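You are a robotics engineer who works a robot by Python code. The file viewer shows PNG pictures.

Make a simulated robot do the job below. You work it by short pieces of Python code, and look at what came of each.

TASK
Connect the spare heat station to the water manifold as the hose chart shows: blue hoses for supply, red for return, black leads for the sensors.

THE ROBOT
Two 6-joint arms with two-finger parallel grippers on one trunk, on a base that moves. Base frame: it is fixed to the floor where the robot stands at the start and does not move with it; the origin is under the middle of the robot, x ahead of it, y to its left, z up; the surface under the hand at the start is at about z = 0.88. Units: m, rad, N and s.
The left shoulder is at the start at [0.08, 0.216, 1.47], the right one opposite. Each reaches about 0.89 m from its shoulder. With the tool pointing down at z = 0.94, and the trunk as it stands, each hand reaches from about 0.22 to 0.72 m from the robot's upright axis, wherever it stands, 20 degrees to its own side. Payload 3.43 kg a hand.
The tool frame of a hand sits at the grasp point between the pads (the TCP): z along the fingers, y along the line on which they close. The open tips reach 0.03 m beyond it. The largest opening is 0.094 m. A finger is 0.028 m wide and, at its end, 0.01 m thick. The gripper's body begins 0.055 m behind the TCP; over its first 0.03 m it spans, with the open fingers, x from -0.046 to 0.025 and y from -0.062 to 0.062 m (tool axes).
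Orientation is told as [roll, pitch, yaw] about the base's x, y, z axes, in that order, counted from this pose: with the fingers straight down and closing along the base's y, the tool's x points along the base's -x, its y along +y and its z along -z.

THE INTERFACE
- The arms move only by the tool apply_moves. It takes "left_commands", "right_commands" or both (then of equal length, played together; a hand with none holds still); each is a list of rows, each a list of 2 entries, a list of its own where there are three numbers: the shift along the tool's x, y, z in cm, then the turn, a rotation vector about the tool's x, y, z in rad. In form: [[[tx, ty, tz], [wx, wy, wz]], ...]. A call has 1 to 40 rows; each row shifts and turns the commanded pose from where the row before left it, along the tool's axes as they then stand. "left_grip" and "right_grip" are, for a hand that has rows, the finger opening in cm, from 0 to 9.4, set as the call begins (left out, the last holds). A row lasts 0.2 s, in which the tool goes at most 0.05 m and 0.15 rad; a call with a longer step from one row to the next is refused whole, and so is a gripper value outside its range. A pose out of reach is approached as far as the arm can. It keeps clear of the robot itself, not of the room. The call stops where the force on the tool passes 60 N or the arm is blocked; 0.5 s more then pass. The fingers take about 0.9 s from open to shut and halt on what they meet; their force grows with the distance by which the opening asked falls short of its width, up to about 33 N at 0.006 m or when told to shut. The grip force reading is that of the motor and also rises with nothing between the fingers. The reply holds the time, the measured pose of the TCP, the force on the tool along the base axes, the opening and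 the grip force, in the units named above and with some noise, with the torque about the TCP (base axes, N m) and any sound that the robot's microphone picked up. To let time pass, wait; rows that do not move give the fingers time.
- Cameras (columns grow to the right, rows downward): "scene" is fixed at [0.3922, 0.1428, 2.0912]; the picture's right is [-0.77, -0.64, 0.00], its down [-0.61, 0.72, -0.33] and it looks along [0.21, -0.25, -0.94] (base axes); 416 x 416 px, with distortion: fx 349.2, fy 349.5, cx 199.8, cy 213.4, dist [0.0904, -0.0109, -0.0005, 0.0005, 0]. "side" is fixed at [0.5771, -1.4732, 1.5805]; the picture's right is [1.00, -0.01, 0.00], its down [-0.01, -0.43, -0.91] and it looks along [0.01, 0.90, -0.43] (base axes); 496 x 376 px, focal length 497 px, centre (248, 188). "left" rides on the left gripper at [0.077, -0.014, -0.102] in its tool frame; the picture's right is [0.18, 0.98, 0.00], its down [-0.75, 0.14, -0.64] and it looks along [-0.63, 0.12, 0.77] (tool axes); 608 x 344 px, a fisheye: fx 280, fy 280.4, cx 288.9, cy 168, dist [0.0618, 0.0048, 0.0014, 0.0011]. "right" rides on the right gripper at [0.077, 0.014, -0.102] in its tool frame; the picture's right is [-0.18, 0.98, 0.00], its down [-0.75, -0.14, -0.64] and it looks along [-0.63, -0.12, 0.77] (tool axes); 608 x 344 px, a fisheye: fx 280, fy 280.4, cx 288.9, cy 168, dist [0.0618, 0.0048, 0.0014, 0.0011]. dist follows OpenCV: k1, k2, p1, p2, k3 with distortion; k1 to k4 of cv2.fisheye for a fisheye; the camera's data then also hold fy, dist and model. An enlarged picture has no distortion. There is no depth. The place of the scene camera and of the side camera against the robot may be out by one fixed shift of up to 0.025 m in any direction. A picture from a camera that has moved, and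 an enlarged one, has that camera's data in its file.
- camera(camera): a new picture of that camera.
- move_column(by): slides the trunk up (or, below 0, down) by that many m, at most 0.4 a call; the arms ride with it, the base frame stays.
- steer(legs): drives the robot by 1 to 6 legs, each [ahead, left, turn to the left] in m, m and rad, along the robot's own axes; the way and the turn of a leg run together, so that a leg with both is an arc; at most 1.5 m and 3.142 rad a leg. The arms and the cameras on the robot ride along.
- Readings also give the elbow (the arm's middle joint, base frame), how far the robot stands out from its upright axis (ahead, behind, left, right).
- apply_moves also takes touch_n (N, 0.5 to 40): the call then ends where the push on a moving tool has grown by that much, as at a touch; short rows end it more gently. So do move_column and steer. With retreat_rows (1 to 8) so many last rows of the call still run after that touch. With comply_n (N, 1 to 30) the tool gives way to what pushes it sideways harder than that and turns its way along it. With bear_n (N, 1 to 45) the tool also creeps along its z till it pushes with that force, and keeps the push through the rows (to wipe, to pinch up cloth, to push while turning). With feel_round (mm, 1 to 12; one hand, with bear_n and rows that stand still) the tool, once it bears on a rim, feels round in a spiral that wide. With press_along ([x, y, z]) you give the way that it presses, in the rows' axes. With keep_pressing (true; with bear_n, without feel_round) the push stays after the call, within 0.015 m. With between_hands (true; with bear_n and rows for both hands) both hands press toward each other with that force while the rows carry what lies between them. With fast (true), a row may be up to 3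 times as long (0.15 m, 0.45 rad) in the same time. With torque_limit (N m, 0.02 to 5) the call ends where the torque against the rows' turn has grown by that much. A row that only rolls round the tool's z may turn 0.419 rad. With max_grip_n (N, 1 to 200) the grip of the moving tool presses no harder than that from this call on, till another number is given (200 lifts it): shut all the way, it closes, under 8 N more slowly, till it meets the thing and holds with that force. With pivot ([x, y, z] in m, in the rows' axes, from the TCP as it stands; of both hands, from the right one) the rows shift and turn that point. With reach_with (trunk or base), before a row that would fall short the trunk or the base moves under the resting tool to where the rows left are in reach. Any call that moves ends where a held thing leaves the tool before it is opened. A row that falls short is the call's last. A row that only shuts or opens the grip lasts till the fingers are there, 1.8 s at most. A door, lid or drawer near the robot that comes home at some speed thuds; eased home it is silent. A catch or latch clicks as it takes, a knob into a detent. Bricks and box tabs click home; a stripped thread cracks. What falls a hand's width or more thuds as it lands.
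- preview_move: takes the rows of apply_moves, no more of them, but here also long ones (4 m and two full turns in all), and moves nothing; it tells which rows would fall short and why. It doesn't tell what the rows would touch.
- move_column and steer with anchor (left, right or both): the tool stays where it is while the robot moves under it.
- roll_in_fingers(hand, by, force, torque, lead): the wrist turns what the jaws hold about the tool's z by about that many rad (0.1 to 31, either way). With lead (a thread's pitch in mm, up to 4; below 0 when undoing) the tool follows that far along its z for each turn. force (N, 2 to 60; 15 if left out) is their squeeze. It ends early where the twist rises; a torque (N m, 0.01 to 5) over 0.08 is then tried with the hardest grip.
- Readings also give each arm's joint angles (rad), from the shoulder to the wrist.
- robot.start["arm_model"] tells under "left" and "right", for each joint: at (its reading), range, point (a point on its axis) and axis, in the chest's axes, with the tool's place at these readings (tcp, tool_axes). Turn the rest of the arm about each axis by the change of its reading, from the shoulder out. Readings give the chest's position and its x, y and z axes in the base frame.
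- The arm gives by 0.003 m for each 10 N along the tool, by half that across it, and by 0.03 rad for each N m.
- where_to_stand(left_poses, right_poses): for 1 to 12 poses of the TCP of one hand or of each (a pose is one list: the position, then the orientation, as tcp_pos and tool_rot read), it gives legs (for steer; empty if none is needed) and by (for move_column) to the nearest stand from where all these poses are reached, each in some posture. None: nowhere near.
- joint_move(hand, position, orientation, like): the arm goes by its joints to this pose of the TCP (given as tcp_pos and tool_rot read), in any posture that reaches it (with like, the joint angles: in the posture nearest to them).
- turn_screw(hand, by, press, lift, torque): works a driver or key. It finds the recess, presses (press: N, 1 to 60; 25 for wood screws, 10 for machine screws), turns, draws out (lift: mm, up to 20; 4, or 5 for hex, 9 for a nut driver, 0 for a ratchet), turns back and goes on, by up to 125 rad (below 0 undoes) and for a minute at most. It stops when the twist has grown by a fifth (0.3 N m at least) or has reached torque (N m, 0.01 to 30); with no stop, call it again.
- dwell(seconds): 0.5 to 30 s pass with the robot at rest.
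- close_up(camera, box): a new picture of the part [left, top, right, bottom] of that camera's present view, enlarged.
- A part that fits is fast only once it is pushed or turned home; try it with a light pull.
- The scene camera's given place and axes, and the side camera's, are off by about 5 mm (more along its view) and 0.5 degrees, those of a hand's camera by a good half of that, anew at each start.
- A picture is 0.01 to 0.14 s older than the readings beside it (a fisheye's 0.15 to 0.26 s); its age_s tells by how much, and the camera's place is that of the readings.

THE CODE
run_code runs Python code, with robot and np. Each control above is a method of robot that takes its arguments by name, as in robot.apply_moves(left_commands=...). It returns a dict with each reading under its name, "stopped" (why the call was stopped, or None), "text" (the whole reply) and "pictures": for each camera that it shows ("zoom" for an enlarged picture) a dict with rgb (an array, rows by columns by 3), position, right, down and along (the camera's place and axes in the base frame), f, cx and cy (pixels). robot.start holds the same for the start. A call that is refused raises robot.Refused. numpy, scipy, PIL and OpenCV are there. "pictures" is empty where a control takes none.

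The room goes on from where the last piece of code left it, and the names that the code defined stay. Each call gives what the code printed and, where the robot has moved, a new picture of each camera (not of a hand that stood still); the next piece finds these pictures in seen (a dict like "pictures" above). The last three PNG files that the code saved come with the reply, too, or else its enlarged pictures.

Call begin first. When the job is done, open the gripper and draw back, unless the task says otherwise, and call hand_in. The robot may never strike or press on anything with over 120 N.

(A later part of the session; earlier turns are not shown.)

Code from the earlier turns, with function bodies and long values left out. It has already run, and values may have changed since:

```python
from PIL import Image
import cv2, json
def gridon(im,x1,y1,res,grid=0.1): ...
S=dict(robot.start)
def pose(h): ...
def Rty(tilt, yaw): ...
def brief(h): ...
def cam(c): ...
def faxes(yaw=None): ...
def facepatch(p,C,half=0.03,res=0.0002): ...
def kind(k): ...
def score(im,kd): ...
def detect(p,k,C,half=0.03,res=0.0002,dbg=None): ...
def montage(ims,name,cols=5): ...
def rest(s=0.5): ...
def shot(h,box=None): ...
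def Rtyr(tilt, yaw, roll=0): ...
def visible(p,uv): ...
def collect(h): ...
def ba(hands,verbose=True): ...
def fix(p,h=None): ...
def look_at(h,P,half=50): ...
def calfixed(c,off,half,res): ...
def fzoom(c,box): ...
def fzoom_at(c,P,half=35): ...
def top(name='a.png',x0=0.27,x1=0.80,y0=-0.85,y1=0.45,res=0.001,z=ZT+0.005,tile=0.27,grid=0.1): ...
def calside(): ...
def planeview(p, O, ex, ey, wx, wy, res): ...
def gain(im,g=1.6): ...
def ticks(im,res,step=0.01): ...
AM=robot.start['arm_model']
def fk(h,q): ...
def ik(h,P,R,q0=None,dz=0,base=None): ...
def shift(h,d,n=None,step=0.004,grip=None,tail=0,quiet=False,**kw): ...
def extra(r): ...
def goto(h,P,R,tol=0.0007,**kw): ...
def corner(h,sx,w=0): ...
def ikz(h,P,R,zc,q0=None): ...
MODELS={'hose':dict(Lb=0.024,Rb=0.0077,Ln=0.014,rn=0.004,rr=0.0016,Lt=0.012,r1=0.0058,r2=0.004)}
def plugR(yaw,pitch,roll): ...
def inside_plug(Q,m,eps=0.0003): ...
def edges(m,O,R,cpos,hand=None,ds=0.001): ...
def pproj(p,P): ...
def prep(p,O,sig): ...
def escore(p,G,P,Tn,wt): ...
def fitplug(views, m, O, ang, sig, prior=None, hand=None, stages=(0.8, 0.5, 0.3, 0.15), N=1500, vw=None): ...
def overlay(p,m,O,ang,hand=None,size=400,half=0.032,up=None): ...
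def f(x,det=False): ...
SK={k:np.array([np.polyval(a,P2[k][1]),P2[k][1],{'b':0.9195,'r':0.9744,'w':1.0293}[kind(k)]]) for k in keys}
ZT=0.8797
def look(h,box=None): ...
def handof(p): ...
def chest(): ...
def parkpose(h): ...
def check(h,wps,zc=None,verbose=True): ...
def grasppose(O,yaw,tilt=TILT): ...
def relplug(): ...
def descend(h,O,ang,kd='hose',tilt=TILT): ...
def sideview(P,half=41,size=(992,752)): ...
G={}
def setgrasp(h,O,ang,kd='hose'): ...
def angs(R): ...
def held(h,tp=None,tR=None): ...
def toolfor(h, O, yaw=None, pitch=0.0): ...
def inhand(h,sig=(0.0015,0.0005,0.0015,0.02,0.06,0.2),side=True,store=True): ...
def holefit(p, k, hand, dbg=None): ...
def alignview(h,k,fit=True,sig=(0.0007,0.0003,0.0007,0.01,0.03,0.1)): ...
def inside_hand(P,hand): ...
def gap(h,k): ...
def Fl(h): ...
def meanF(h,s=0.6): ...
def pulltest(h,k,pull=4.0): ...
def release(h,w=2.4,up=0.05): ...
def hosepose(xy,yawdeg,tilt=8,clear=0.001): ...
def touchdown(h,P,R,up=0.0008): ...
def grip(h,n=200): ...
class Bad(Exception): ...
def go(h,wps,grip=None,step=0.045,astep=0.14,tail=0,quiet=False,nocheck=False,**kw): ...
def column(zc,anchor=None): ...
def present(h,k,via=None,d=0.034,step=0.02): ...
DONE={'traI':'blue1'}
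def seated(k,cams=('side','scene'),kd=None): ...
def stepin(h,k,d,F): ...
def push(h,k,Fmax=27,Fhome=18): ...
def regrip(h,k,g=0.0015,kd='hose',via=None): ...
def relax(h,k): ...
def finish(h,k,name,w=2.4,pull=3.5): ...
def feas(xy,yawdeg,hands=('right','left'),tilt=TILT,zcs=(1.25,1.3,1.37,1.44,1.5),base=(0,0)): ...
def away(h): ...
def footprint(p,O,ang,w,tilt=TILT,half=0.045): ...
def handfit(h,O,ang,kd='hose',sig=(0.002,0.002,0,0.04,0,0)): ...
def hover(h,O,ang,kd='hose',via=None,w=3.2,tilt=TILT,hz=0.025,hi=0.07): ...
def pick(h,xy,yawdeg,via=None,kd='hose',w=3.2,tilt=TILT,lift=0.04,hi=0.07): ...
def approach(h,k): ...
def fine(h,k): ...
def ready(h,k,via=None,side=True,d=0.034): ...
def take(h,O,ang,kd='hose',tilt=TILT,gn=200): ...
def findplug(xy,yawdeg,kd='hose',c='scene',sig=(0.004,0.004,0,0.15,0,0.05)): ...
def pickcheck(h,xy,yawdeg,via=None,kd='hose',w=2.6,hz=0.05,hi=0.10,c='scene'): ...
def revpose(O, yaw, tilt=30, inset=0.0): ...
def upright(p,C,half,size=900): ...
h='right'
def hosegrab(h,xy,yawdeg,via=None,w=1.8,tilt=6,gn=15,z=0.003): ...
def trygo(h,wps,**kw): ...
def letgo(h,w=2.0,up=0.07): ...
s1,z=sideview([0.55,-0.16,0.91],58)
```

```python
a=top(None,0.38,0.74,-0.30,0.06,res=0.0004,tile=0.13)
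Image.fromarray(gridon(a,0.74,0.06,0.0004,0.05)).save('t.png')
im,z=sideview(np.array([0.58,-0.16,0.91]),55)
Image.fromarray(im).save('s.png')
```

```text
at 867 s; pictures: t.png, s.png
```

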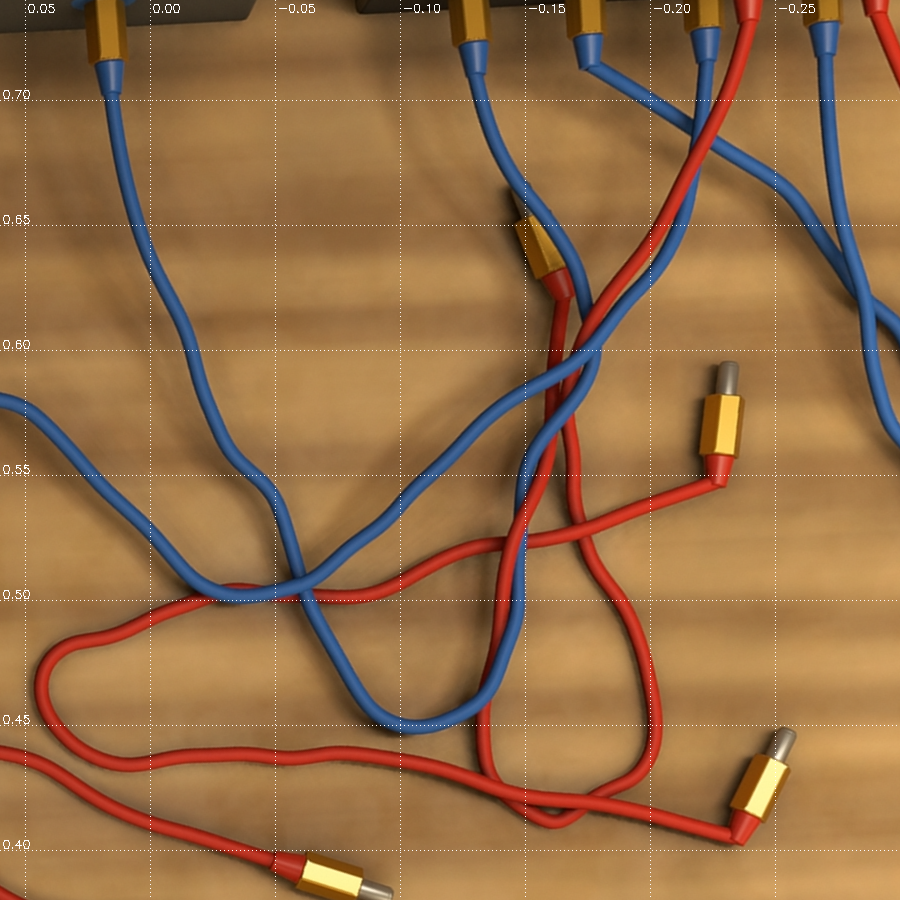

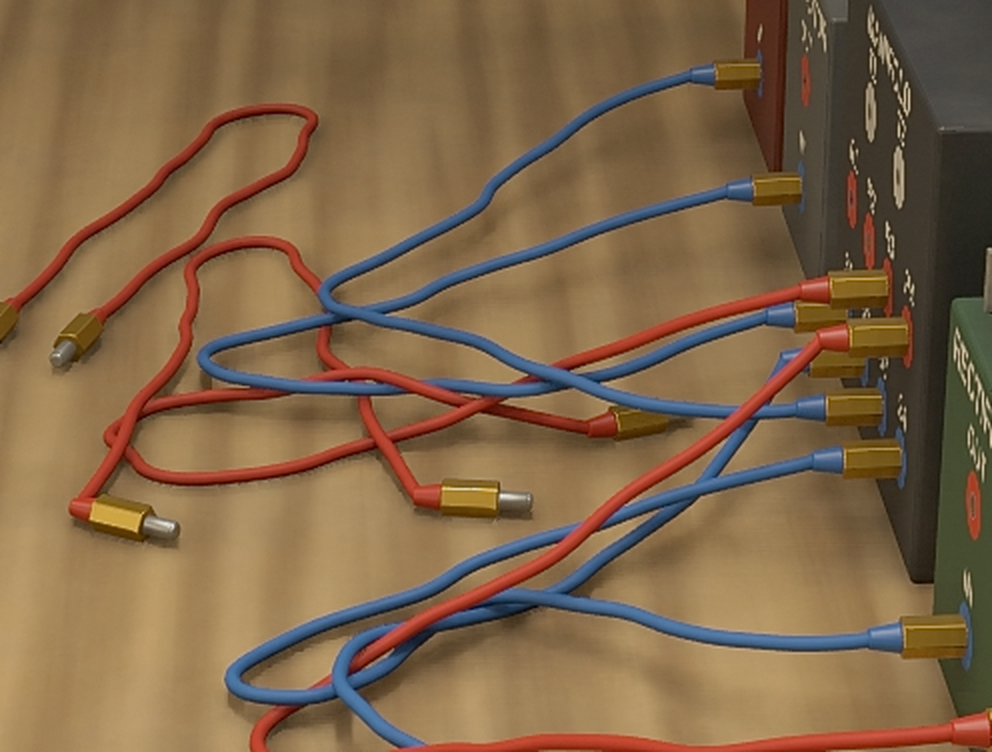

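```python
h='right'
feas((0.642,-0.156),25,hands=('right',))
O,ang,im0=findplug((0.641,-0.155),25)
column(1.38)
P,R=grasppose(O,ang[0]); u=plugR(ang[0],0,0)
off=0.038*u[:,1]
go(h,[((0.55,-0.35,1.12),Rty(35,0)),(P+off+[0,0,0.13],R),(P+off+[0,0,0.06],R)],grip=2.4); rest()
O1,a1,im1,p=handfit(h,O,ang)
p=look_at(h,O,110)
ims=[im0,im1,footprint(p,O1,a1,2.4,half=0.06)]
montage([cv2.resize(i,(600,600)) for i in ims],'a.png',3)
im,z=sideview(np.array([0.62,-0.15,0.92]),45); Image.fromarray(im).save('s.png')
```

```text
right (0.642, -0.156) 25 1.25:0.21/0.06 1.30:0.35/0.19 1.37:0.54/0.37 1.44:0.75/0.57 1.50:0.80/0.75
plug [ 0.6538 -0.1528  0.8865] [20.   0.   3.8] score 0.61
chest 1.3804 None []
right pos [ 0.6155 -0.1238  0.974 ] rpy(deg) [  0.3 -24.9  19.8] F [-0.5, 1.1, -0.5] w 0.0235 gf 0.0 | err mm [-0.9  2.2  0.5]
hand fit [ 0.6529 -0.1521  0.8865] [21.7  0.   3.8] score 0.64 moved [-0.9  0.7  0. ]
at 873 s; pictures: scene, right, left, side, a.png, s.png
```

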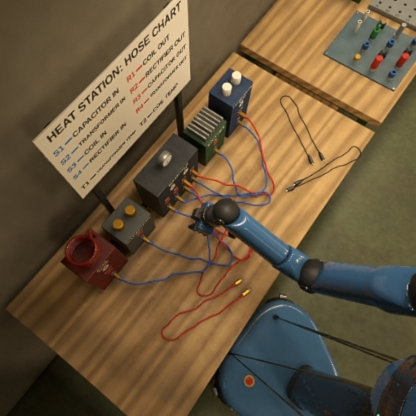

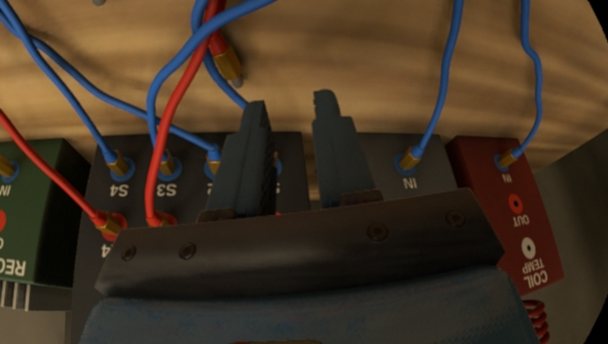

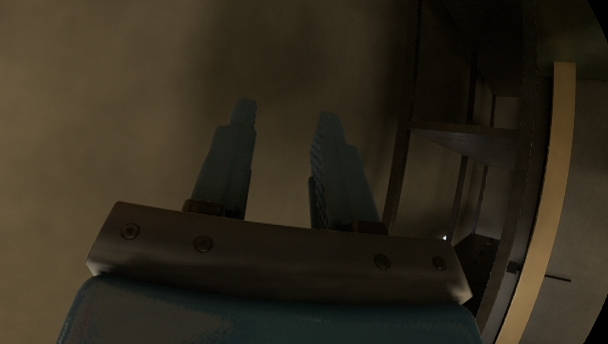

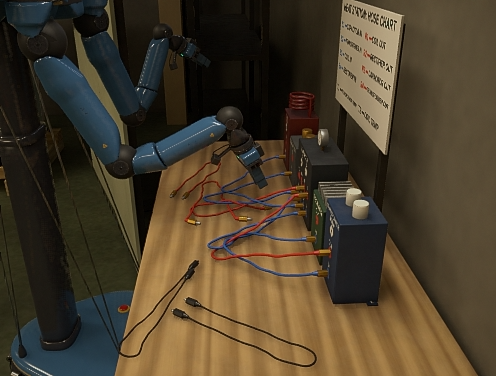

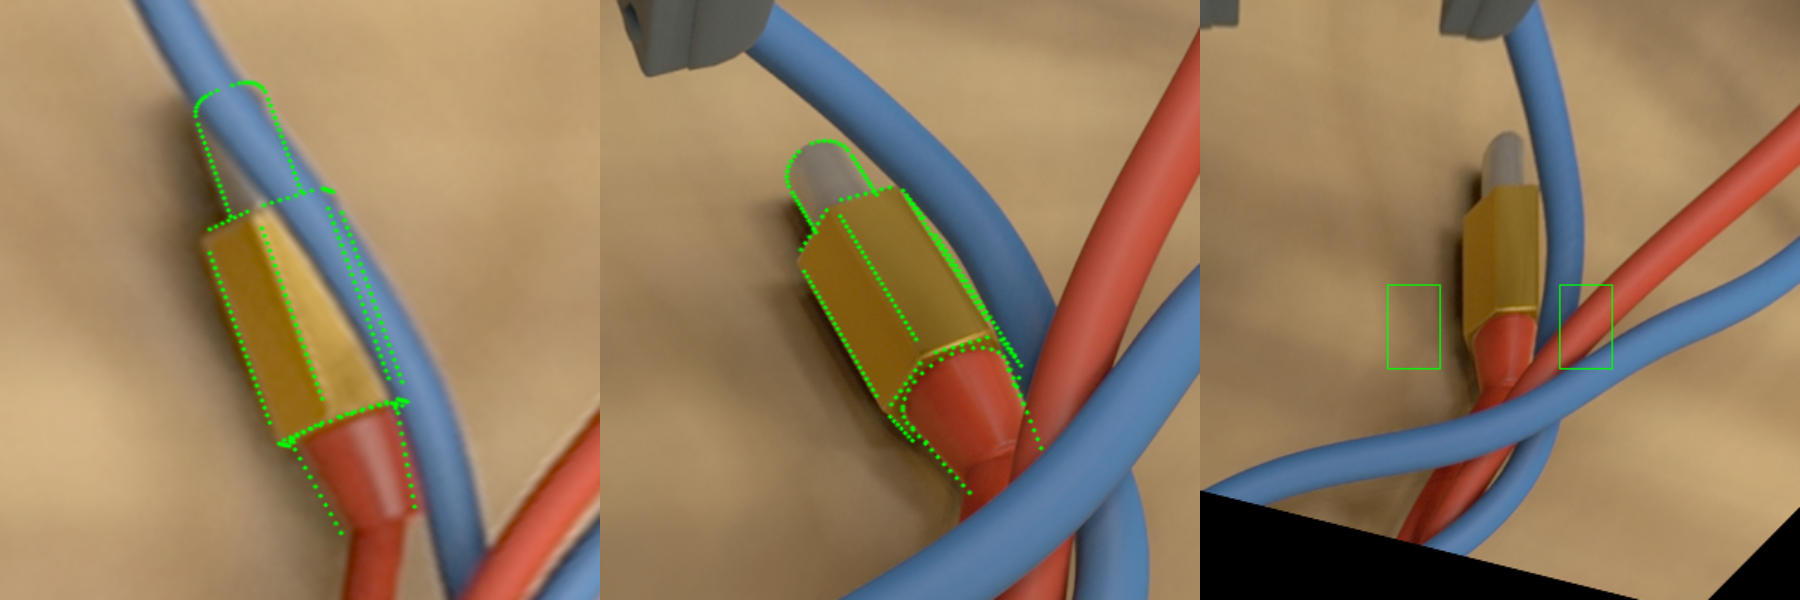

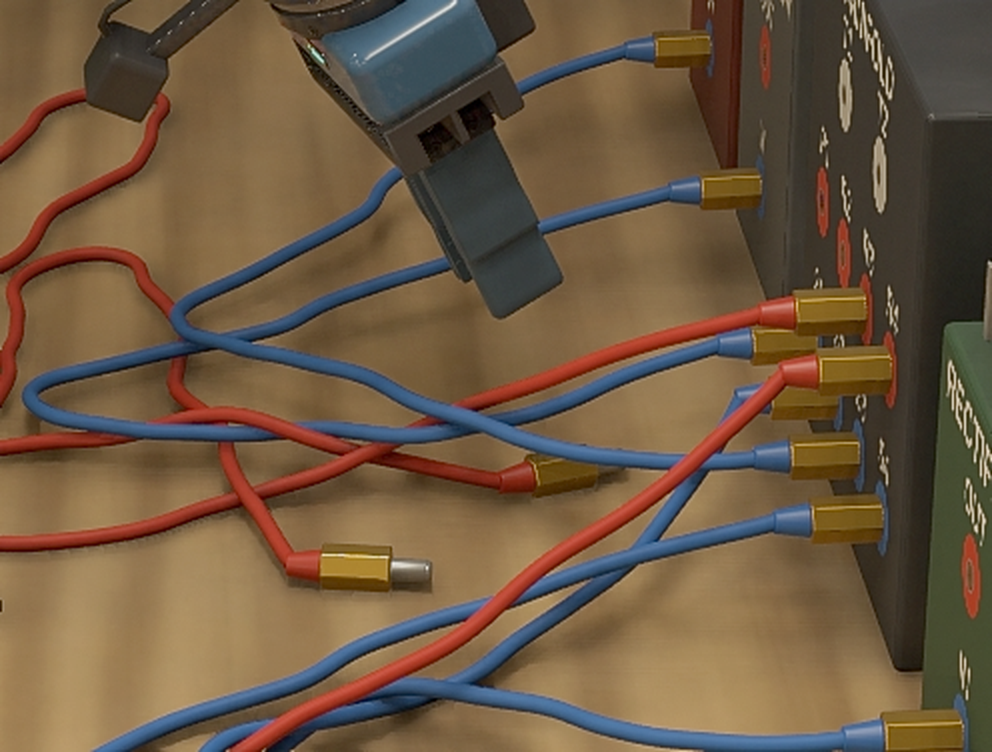

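```python
O,ang=O1,a1
P,R=grasppose(O,ang[0]); u=plugR(ang[0],0,0); off=0.038*u[:,1]
go(h,[(P+off+[0,0,0.0165],R)],step=0.012,touch_n=5); rest()
i1,z=sideview(np.array([0.63,-0.15,0.91]),41,size=(700,530))
go(h,[(P+[0,0,0.0165],R)],step=0.005,touch_n=6); rest()
i2,z=sideview(np.array([0.63,-0.15,0.91]),41,size=(700,530))
O1,a1,im1,p=handfit(h,O,ang)
p=look_at(h,O,110)
montage([i1,i2],'s.png',2)
montage([cv2.resize(i,(700,700)) for i in [im1,gain(p['rgb'][::-1,::-1])]],'a.png',2)
```

```text
right pos [ 0.6147 -0.1272  0.9309] rpy(deg) [ -0.1 -25.   21.5] F [-0.4, -0.1, -0.2] w 0.0235 gf 0.1 | err mm [-0.  -0.8  0.9]
["stopped in row 8 (right hand): the force on the tool changed by as much as was asked; the commanded pose now lies on the row's line, as far along as the tool got"]
right pos [ 0.6306 -0.1581  0.9311] rpy(deg) [  0.1 -25.1  22.5] F [0.8, 4.4, 0.2] w 0.0232 gf 0.0
Traceback (most recent call last):
  File "code89", line 5, in <module>
    go(h,[(P+[0,0,0.0165],R)],step=0.005,touch_n=6); rest()
    ~~^^^^^^^^^^^^^^^^^^^^^^^^^^^^^^^^^^^^^^^^^^^^^
  File "code32", line 14, in go
    if r['stopped']: print(brief(h)); raise Bad('stopped')
                                      ^^^^^^^^^^^^^^^^^^^^
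Bad: stopped
at 878 s; pictures: scene, right, side, 1556_zoom.png
```

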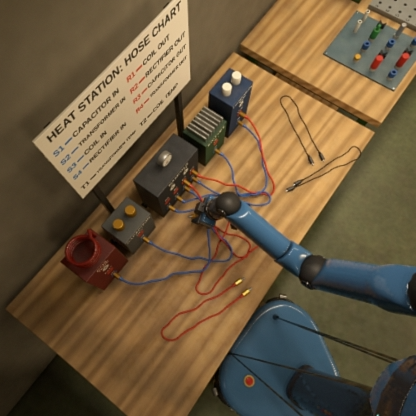

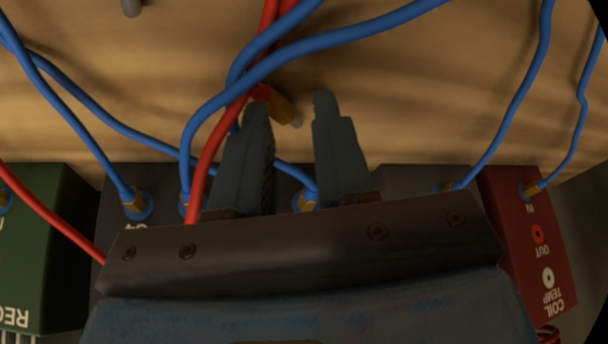

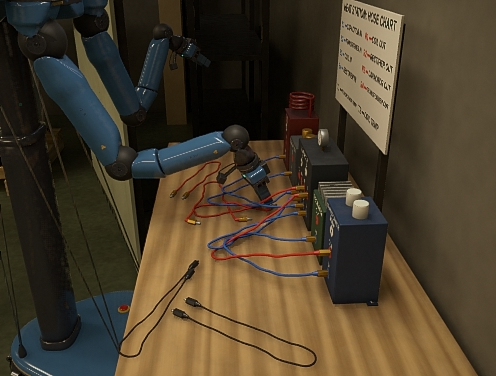

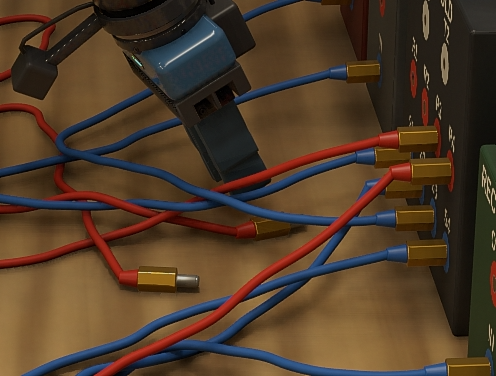

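```python
rest(); print(brief(h), meanF(h))
i2,z=sideview(np.array([0.63,-0.15,0.91]),41)
Image.fromarray(i2).save('s.png')
p=look_at(h,O,100)
zs=fzoom_at('scene',np.array([0.66,-0.15,0.9]),35)
montage([cv2.resize(i,(800,800)) for i in [gain(p['rgb'][::-1,::-1],1.5),gain(zs['rgb'],1.3)]],'a.png',2)
```

```text
right pos [ 0.6296 -0.1563  0.9299] rpy(deg) [  0.1 -25.1  22.5] F [1.2, 5.3, -0.2] w 0.0232 gf 0.0 [ 2.1  4.4 -0.4]
at 879 s; pictures: scene, side, s.png, a.png
```

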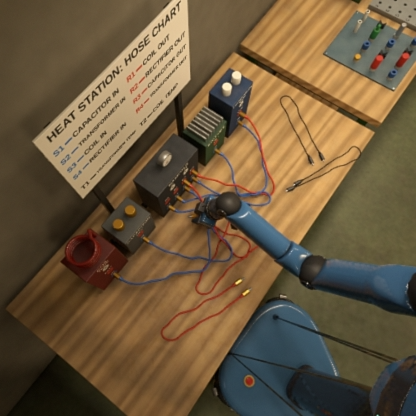

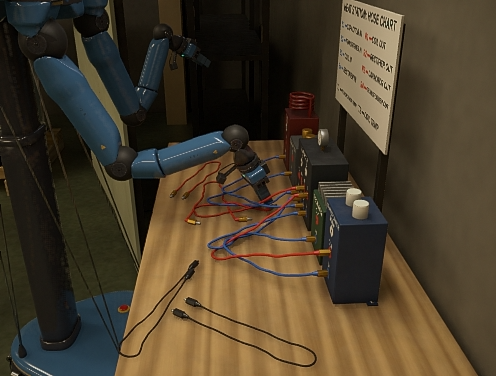

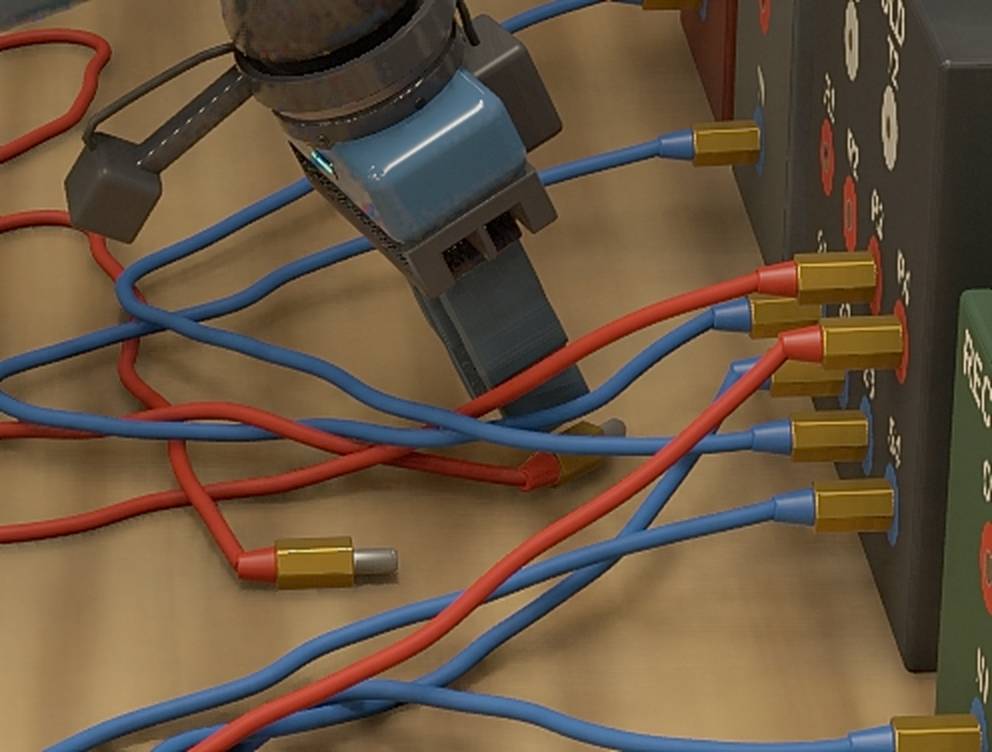

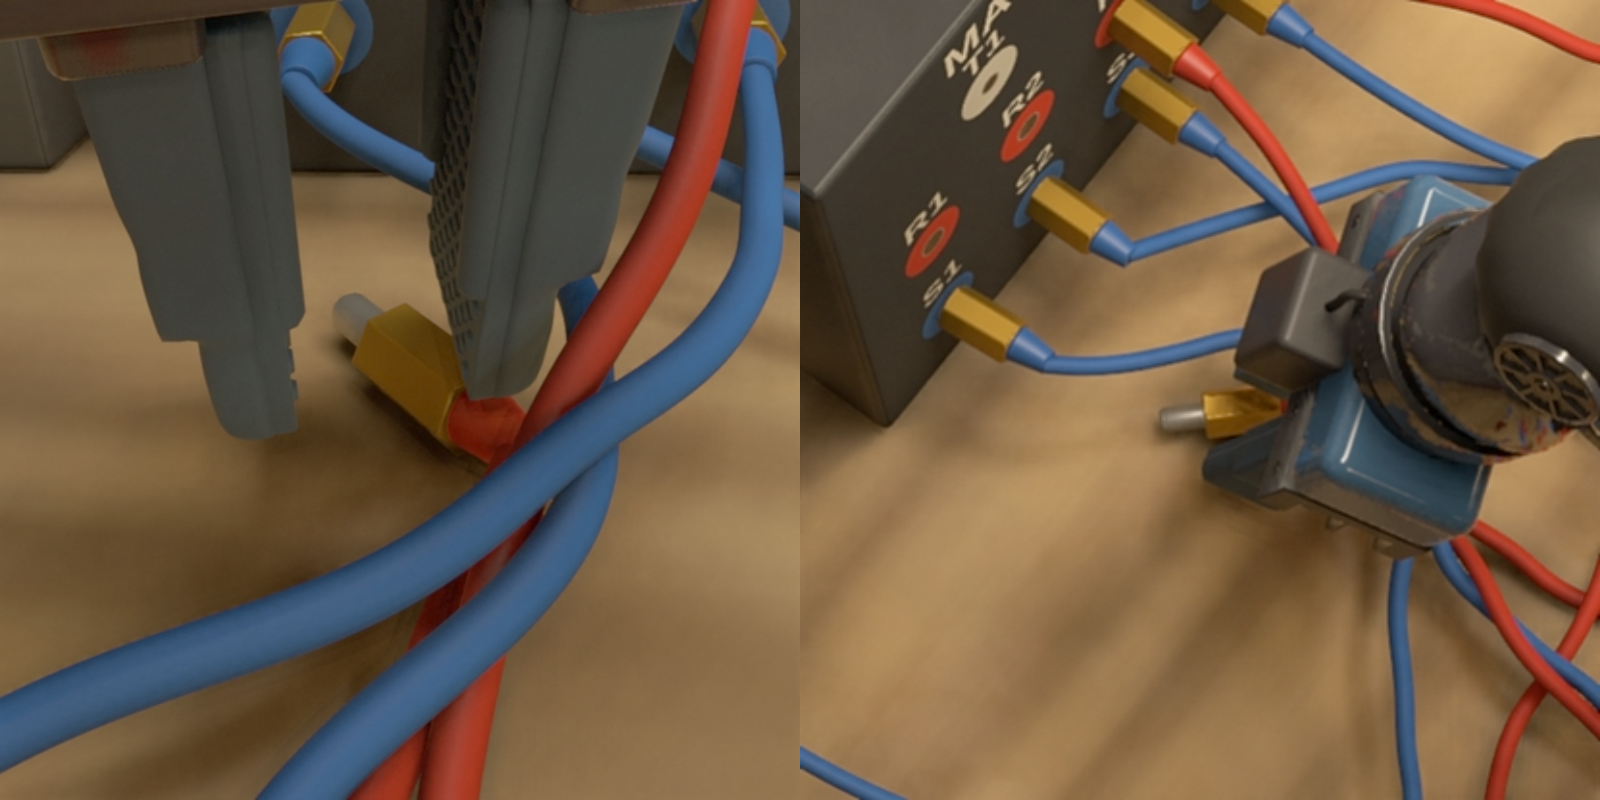

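```python
m=MODELS['hose']
p=look_at(h,O,60)
best=None
for yw in (45,55):
  for ro in (0,np.pi/6):
    r=fitplug([p,zs],m,np.array([0.652,-0.147,0.8865]),(np.radians(yw),0,ro),(0.004,0.004,0.0005,0.12,0.03,0.1),hand=handof(p),stages=(1.2,0.7,0.4,0.2),N=2500)
    print(r[0],np.degrees(r[1]).round(1),round(r[2],2))
    if best is None or r[2]>best[2]: best=r
O1,a1,sc=best
montage([cv2.resize(i,(600,600)) for i in [overlay(p,m,O1,a1,handof(p)),overlay(zs,m,O1,a1,handof(p))]],'a.png',2)
P1,R1=grasppose(O1,a1[0]); print(P1, pose(h)[0])
tp,tR=pose(h)
for nm,sy in (('left',1),('right',-1)):
    for sx in (0.0134,-0.0134):
        print(nm,sx,(tp+tR@[sx,sy*0.0116,0.0295]).round(4),(tp+tR@[sx,sy*0.022,0.0295]).round(4), 'target',(P1+R1@[sx,sy*0.0116,0.0295]).round(4),(P1+R1@[sx,sy*0.022,0.0295]).round(4))
```

```text
[ 0.6589 -0.1497  0.8862] [47.5 -0.3 -0. ] 0.64
[ 0.6589 -0.1497  0.8862] [47.5 -0.2  3.1] 0.63
[ 0.6589 -0.1497  0.8862] [47.5 -0.2  0. ] 0.64
[ 0.6586 -0.15    0.8867] [48.8 -0.5 46.4] 0.54
[ 0.6413 -0.1689  0.9135] [ 0.6296 -0.1563  0.9299]
left 0.0134 [ 0.6255 -0.1454  0.8975] [ 0.6215 -0.1358  0.8975] target [ 0.633  -0.1608  0.8811] [ 0.6253 -0.1538  0.8811]
left -0.0134 [ 0.6479 -0.1361  0.9089] [ 0.6439 -0.1265  0.9089] target [ 0.6494 -0.1429  0.8924] [ 0.6417 -0.1359  0.8924]
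right 0.0134 [ 0.6344 -0.1668  0.8975] [ 0.6384 -0.1764  0.8975] target [ 0.65   -0.1765  0.8811] [ 0.6577 -0.1836  0.8811]
right -0.0134 [ 0.6568 -0.1575  0.9088] [ 0.6608 -0.1671  0.9088] target [ 0.6665 -0.1586  0.8924] [ 0.6741 -0.1657  0.8924]
at 879 s; pictures: a.png
```

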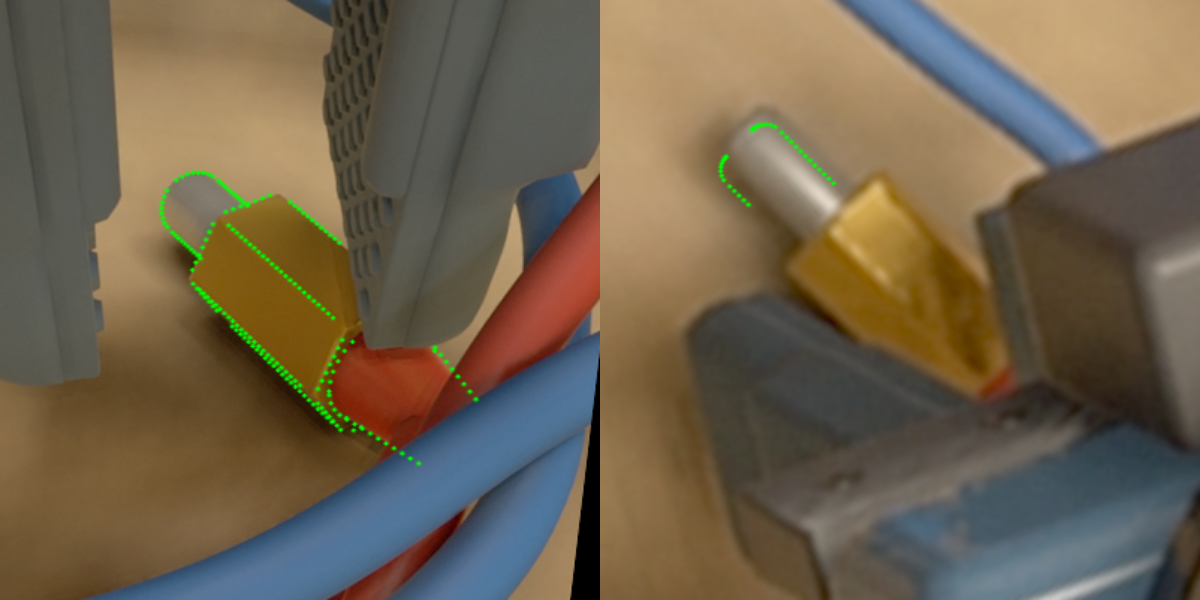

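```python
O,ang=O1,a1
tl=20.
P,R=grasppose(O,np.radians(44),tl); P=P+0.002*plugR(np.radians(44),0,0)[:,0]
print(P)
trygo(h,[(P+[0,0,0.0165],R)],step=0.004,astep=0.05,touch_n=5); rest(); print(meanF(h))
O1,a1,im1,p=handfit(h,O,ang,sig=(0.003,0.003,0,0.12,0,0))
p=look_at(h,O,100)
i2,z=sideview(np.array([0.63,-0.15,0.91]),41)
Image.fromarray(i2).save('s.png')
montage([cv2.resize(i,(700,700)) for i in [im1,gain(p['rgb'][::-1,::-1],1.5)]],'a.png',2)
```

```text
[ 0.643  -0.1651  0.9134]
right pos [ 0.6394 -0.1686  0.9297] rpy(deg) [  0.1 -19.7  43. ] F [-3.2, 0.5, -0.4] w 0.0234 gf 0.1 | err mm [-3.6 -3.5 -0.2]
[-2.3  0.  -1. ]
hand fit [ 0.6599 -0.1514  0.8866] [78.4 -0.9 -0.3] score 0.68 moved [ 1.1 -1.6  0.4]
at 882 s; pictures: scene, right, side, s.png, a.png
```

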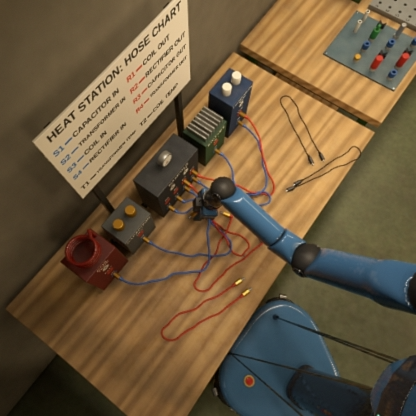

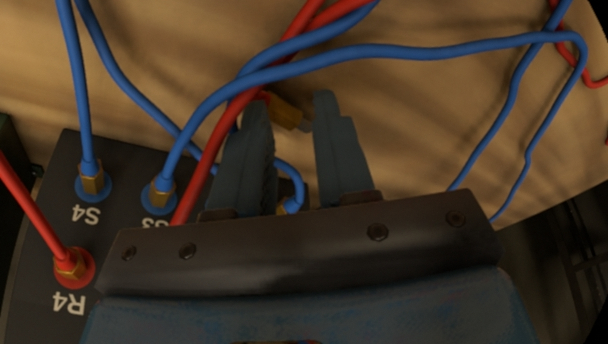

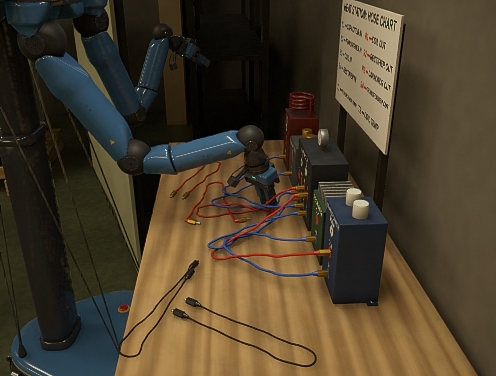

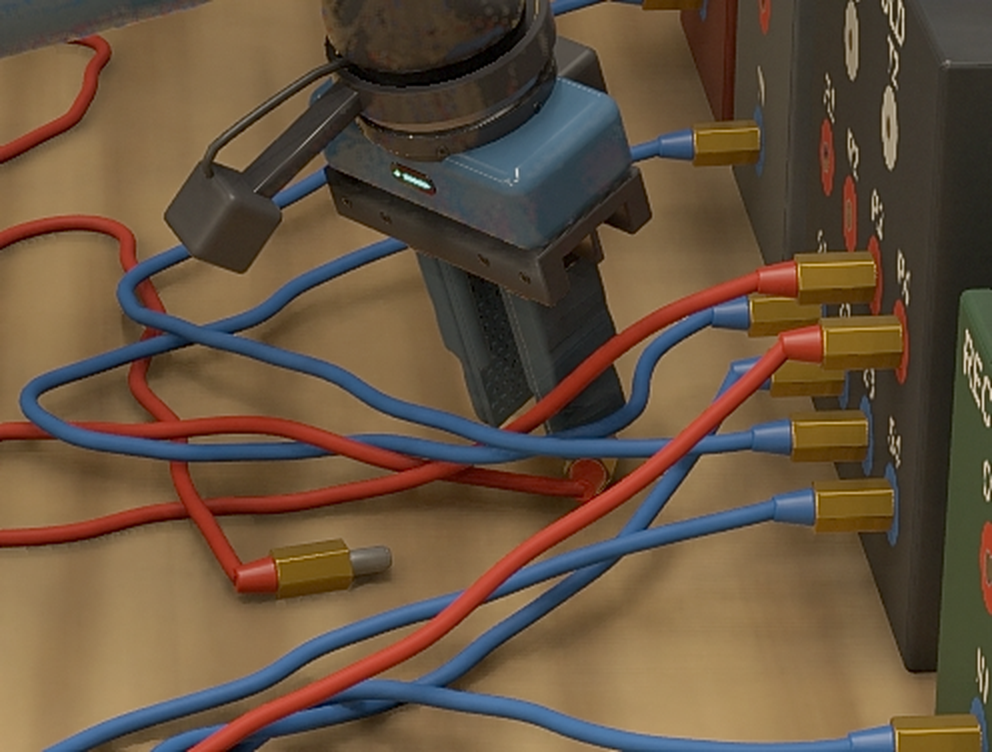

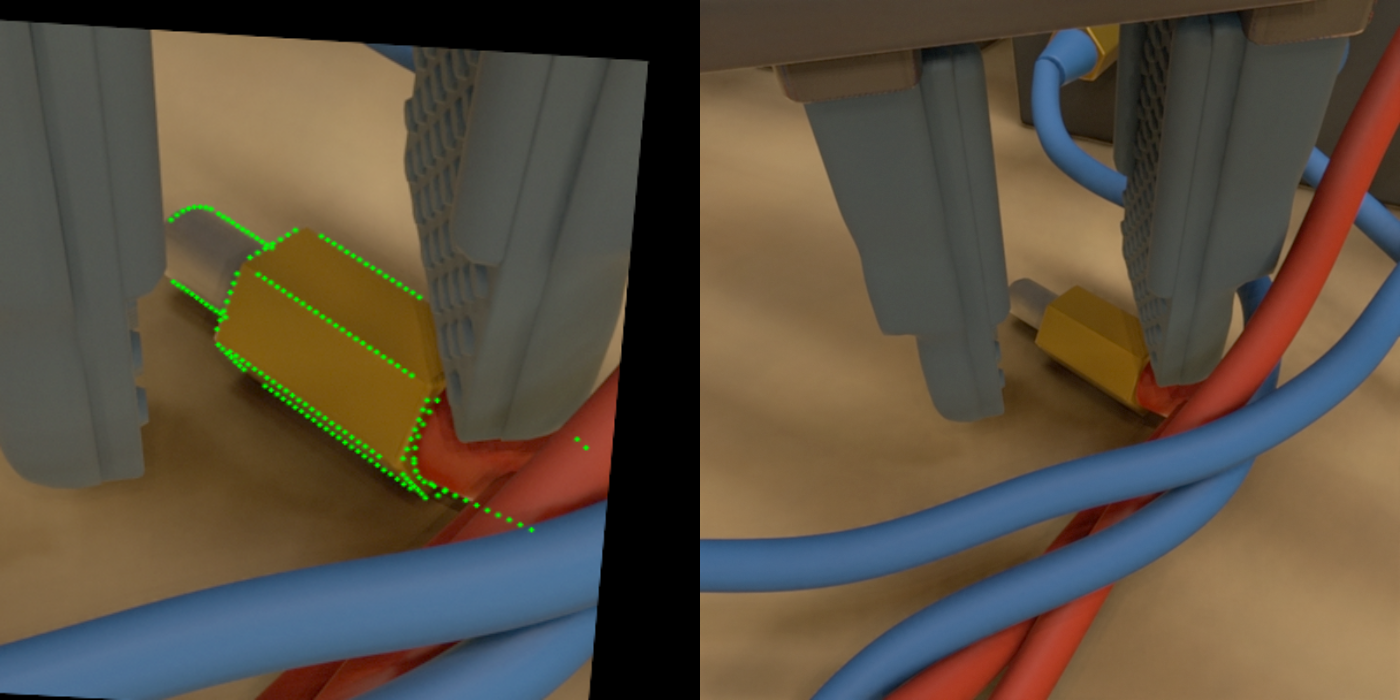

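```python
a=top(None,0.36,0.66,-0.30,0.0,res=0.0004,tile=0.15)
Image.fromarray(gridon(a,0.66,0.0,0.0004,0.05)).save('t.png')
im,z=sideview(np.array([0.48,-0.16,0.90]),45); Image.fromarray(im).save('s.png')
print(brief('left')); print(S['right_elbow'] if 'right_elbow' in S else [k for k in S])
for yw in (-90,-60,-45,-30,0):
    P,R=hosepose((0.44,-0.17),yw,tilt=6)
    print(yw,check('left',[((0.47,0.25,1.12),Rty(25,-20)),(P+[0,0.1,0.12],R),(P+[0,0,0.07],R),(P,R),(P+[-0.06,0,0],R)]))
```

```text
left pos [0.4004 0.5605 1.1876] rpy(deg) [  0.2 -55.   39.8] F [-0.1, -0.7, 0.1] w 0.0322 gf 0.1
[0.2745, -0.2155, 1.0735]
check left err 0.000 margin (np.float64(-0.25), 5) elbow z 1.04 end q [-0.88  0.34  0.    1.55  0.07 -1.81 -0.68]
-90 False
check left err 0.000 margin (np.float64(-0.25), 5) elbow z 1.04 end q [-0.9   0.33  0.    1.57  0.02 -1.79 -0.14]
-60 False
check left err 0.000 margin (np.float64(-0.25), 5) elbow z 1.04 end q [-0.92  0.32  0.    1.57 -0.01 -1.79  0.13]
-45 False
check left err 0.000 margin (np.float64(-0.25), 5) elbow z 1.04 end q [-0.93  0.33  0.    1.56 -0.04 -1.8   0.39]
-30 False
check left err 0.000 margin (np.float64(-0.25), 5) elbow z 1.04 end q [-0.95  0.35  0.    1.53 -0.09 -1.82  0.92]
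0 False
at 882 s; pictures: t.png, s.png
```

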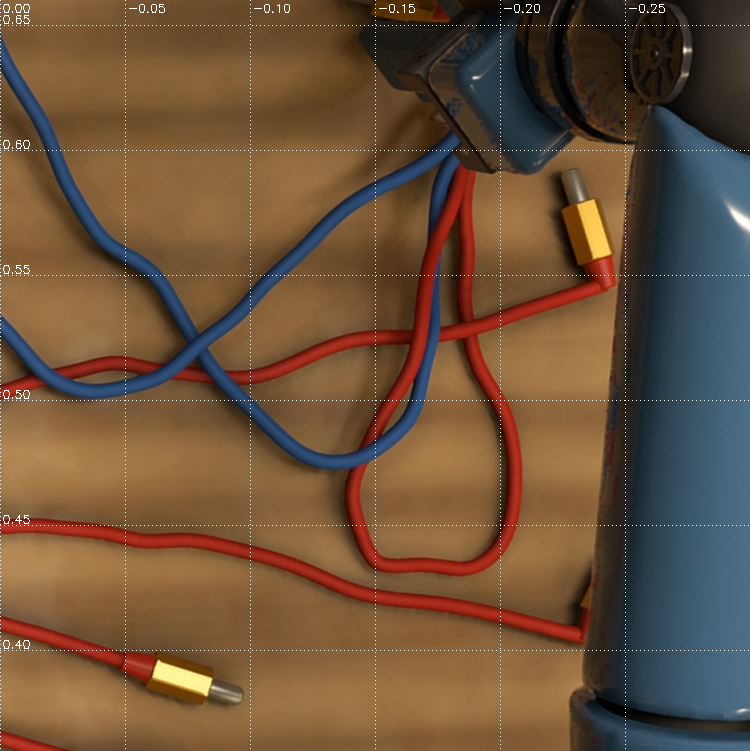

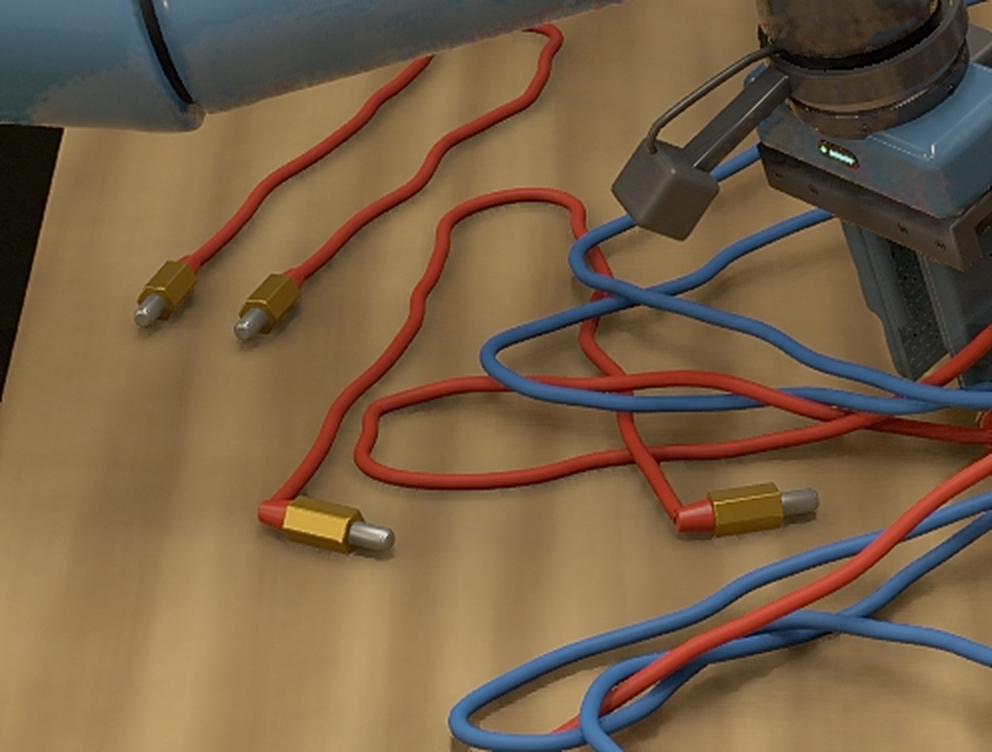

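```python
for zc in (1.38,1.44,1.50):
  for yw,tl2 in ((-90,22),(-75,22),(-75,30)):
    P,R=hosepose((0.43,-0.178),yw,tilt=tl2)
    print(zc,yw,tl2,end=' ')
    check('left',[((0.47,0.25,zc-0.27),Rty(40,-30)),(P+[0,0.1,0.10],R),(P+[0,0,0.05],R),(P,R),(P+[-0.05,0,0],R)],zc=zc)
  check('right',[pose('right')],zc=zc)
print([ (k,AM['left'][k]) for k in ('range',)])
```

```text
1.38 -90 22 check left err 0.000 margin (np.float64(0.0), 5) elbow z 1.05 end q [-0.8   0.22  0.    1.68  0.27 -1.62 -0.72]
1.38 -75 22 check left err 0.000 margin (np.float64(0.02), 5) elbow z 9.00 end q [-0.84  0.19  0.    1.73  0.17 -1.57 -0.44]
1.38 -75 30 check left err 0.000 margin (np.float64(0.02), 5) elbow z 9.00 end q [-0.81  0.11  0.    1.79  0.25 -1.43 -0.48]
check right err 0.000 margin (np.float64(0.41), 5) elbow z 1.07 end q [-0.    0.46  0.    1.39  0.23 -1.59 -0.71]
1.44 -90 22 check left err 0.000 margin (np.float64(0.02), 5) elbow z 9.00 end q [-0.8   0.2   0.    1.52  0.27 -1.45 -0.77]
1.44 -75 22 check left err 0.000 margin (np.float64(0.02), 5) elbow z 9.00 end q [-0.84  0.16  0.    1.57  0.17 -1.39 -0.47]
1.44 -75 30 check left err 0.000 margin (np.float64(0.02), 5) elbow z 9.00 end q [-0.81  0.09  0.    1.62  0.26 -1.26 -0.53]
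check right err 0.000 margin (np.float64(0.59), 5) elbow z 1.13 end q [-0.    0.44  0.    1.22  0.23 -1.42 -0.75]
1.5 -90 22 check left err 0.000 margin (np.float64(0.02), 5) elbow z 9.00 end q [-0.8   0.21  0.    1.32  0.28 -1.26 -0.82]
1.5 -75 22 check left err 0.000 margin (np.float64(0.02), 5) elbow z 9.00 end q [-0.84  0.17  0.    1.37  0.18 -1.2  -0.51]
1.5 -75 30 check left err 0.000 margin (np.float64(0.02), 5) elbow z 9.00 end q [-0.81  0.1   0.    1.42  0.28 -1.07 -0.58]
check right err 0.000 margin (np.float64(0.59), 5) elbow z 1.19 end q [-0.    0.47  0.    0.99  0.25 -1.22 -0.8 ]
[('range', [[-1.8675, 1.8675], [-1.15192, 2.16421], [0.0, 0.0], [0.03491, 2.56563], [-2.86234, 2.86234], [-2.00713, 2.00713], [-3.00197, 3.00197]])]
at 882 s; pictures: none, as the robot has not moved
```

```python
column(1.46,anchor='right'); rest(); print(brief('right'))
hl='left'
P,R=hosepose((0.43,-0.178),-85,tilt=22)
go(hl,[((0.47,0.25,1.15),Rty(48,-25)),(P+[0,0.15,0.12],Rty(30,-75)),(P+[0,0,0.06],R),(P+[0,0,0.035],R)],grip=1.4,step=0.035); rest()
C=np.array([0.43,-0.17,ZT+0.003]); res=0.0002
im=ticks(gain(planeview(look_at(hl,C,110),C,np.array([0,-1.,0]),np.array([1.,0,0]),0.06,0.06,res)),res)
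Image.fromarray(im).save('a.png')
im,z=sideview(np.array([0.50,-0.16,0.98]),90); Image.fromarray(im).save('s.png')
```

```text
chest 1.4585 None []
right pos [ 0.6398 -0.1681  0.9301] rpy(deg) [  0.  -19.7  43. ] F [-3.1, -0.3, -0.4] w 0.0235 gf 0.0
left pos [ 0.4311 -0.1677  0.9493] rpy(deg) [ -0.1 -21.9 -84.5] F [-0.3, 0.0, 0.2] w 0.0140 gf 0.1 | err mm [2.  0.2 0.5]
at 891 s; pictures: scene, left, side, a.png, s.png
```

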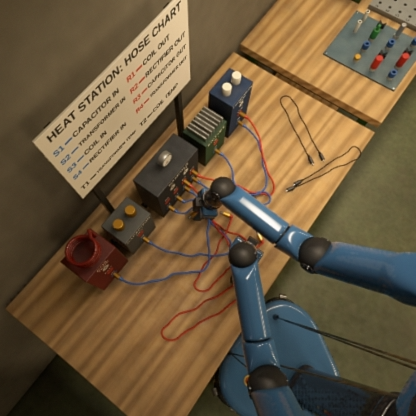

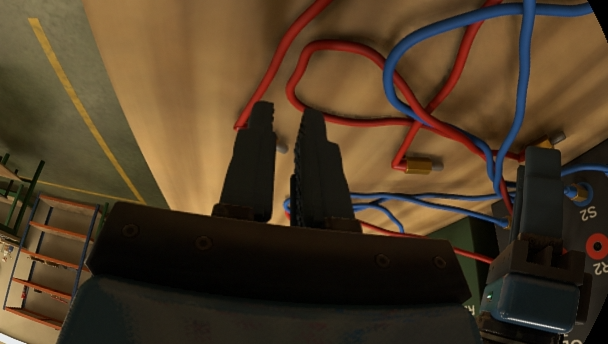

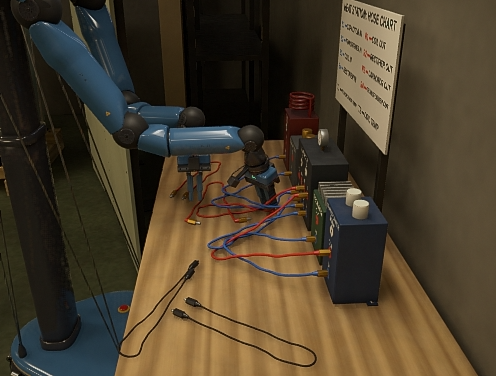

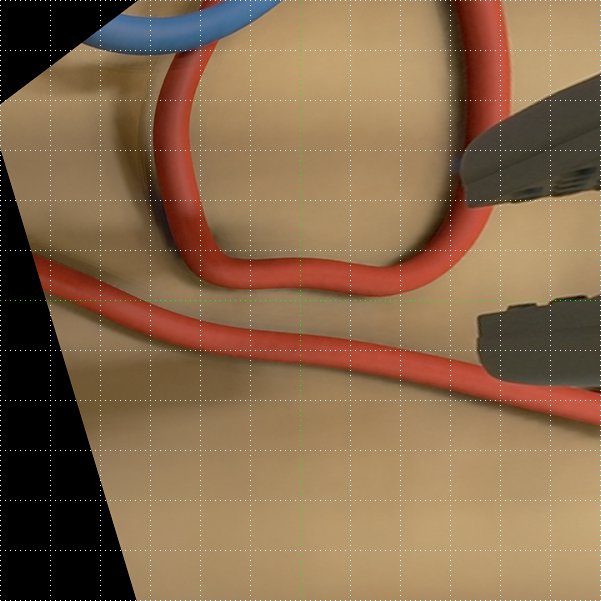

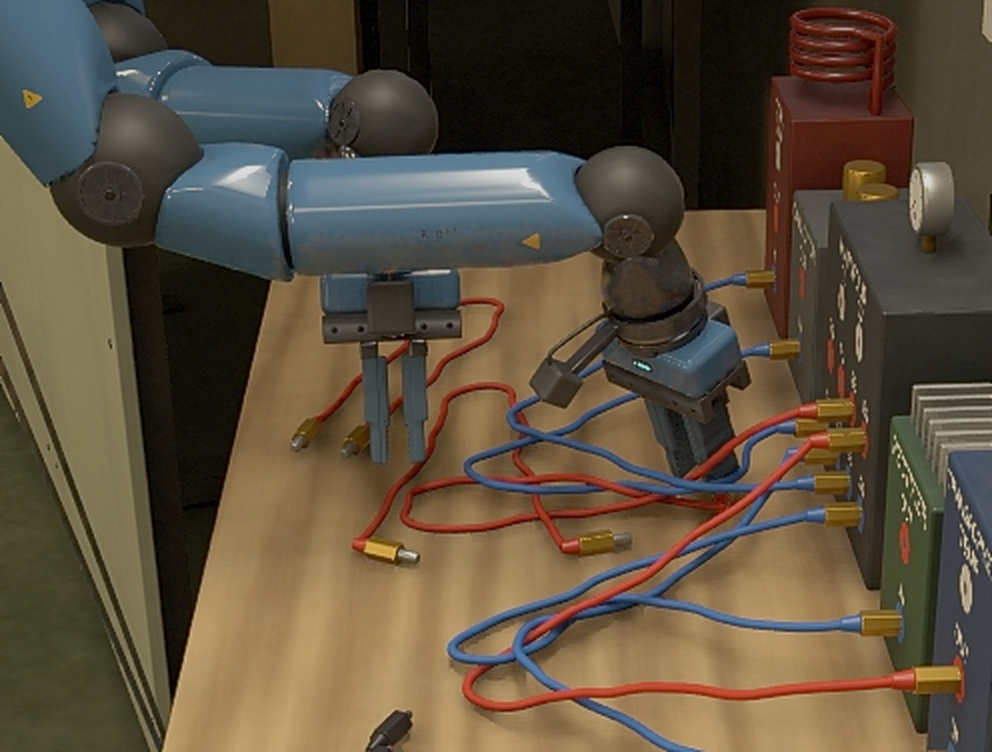

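```python
P,R=hosepose((0.4275,-0.176),-90,tilt=22)
go(hl,[(P+[0,0,0.02],R)],grip=2.9,quiet=True,step=0.01); rest()
touchdown(hl,P,R); w=grip(hl,12)
shift(hl,[0,0,0.002],n=1,quiet=True)
ims=[]
O1,a1,im1,p=handfit('right',O1,a1,sig=(0.003,0.003,0,0.12,0,0))
for i in range(2):
    r=shift(hl,[-0.012,0,0],step=0.003,touch_n=7); rest()
    u=plugR(a1[0],0,0)[:,0]; bt=O1-0.036*u+[-0.006,0,0]; yg=np.arctan2(*(O1-bt)[[1,0]])
    O1,a1,im1,p=handfit('right',bt+0.036*plugR(yg,0,0)[:,0],(yg,0,0),sig=(0.003,0.003,0,0.18,0,0)); ims.append(im1); print(meanF('right'))
montage([cv2.resize(i,(600,600)) for i in ims],'a.png',2)
im,z=sideview(np.array([0.53,-0.16,0.90]),55); Image.fromarray(im).save('s.png')
```

```text
touch z-P -1.1 mm
left pos [ 0.428  -0.1652  0.9146] rpy(deg) [  0.2 -21.9 -89.8] F [1.0, -0.3, 0.9] w 0.0107 gf 12.2
hand fit [ 0.6608 -0.1513  0.8866] [77.9 -0.9 -0.3] score 0.68 moved [0.8 0.1 0. ]
left pos [ 0.4172 -0.1653  0.9152] rpy(deg) [  0.3 -21.9 -89.8] F [3.5, -0.2, -0.3] w 0.0107 gf 12.0 | None []
hand fit [ 0.6587 -0.1518  0.8866] [63.5  0.   0. ] score 0.69 moved [-1.4  1.1  0. ]
[-3.7 -0.3 -0.7]
left pos [ 0.4052 -0.1662  0.9166] rpy(deg) [  0.1 -22.1 -89.6] F [5.6, -0.1, -0.1] w 0.0108 gf 12.1 | None []
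hand fit [ 0.6537 -0.1579  0.8865] [50.1 -3.4  0.5] score 0.63 moved [-3.3 -3.6 -0.1]
[-3.1  0.5 -1.6]
at 915 s; pictures: scene, left, side, a.png, s.png
```

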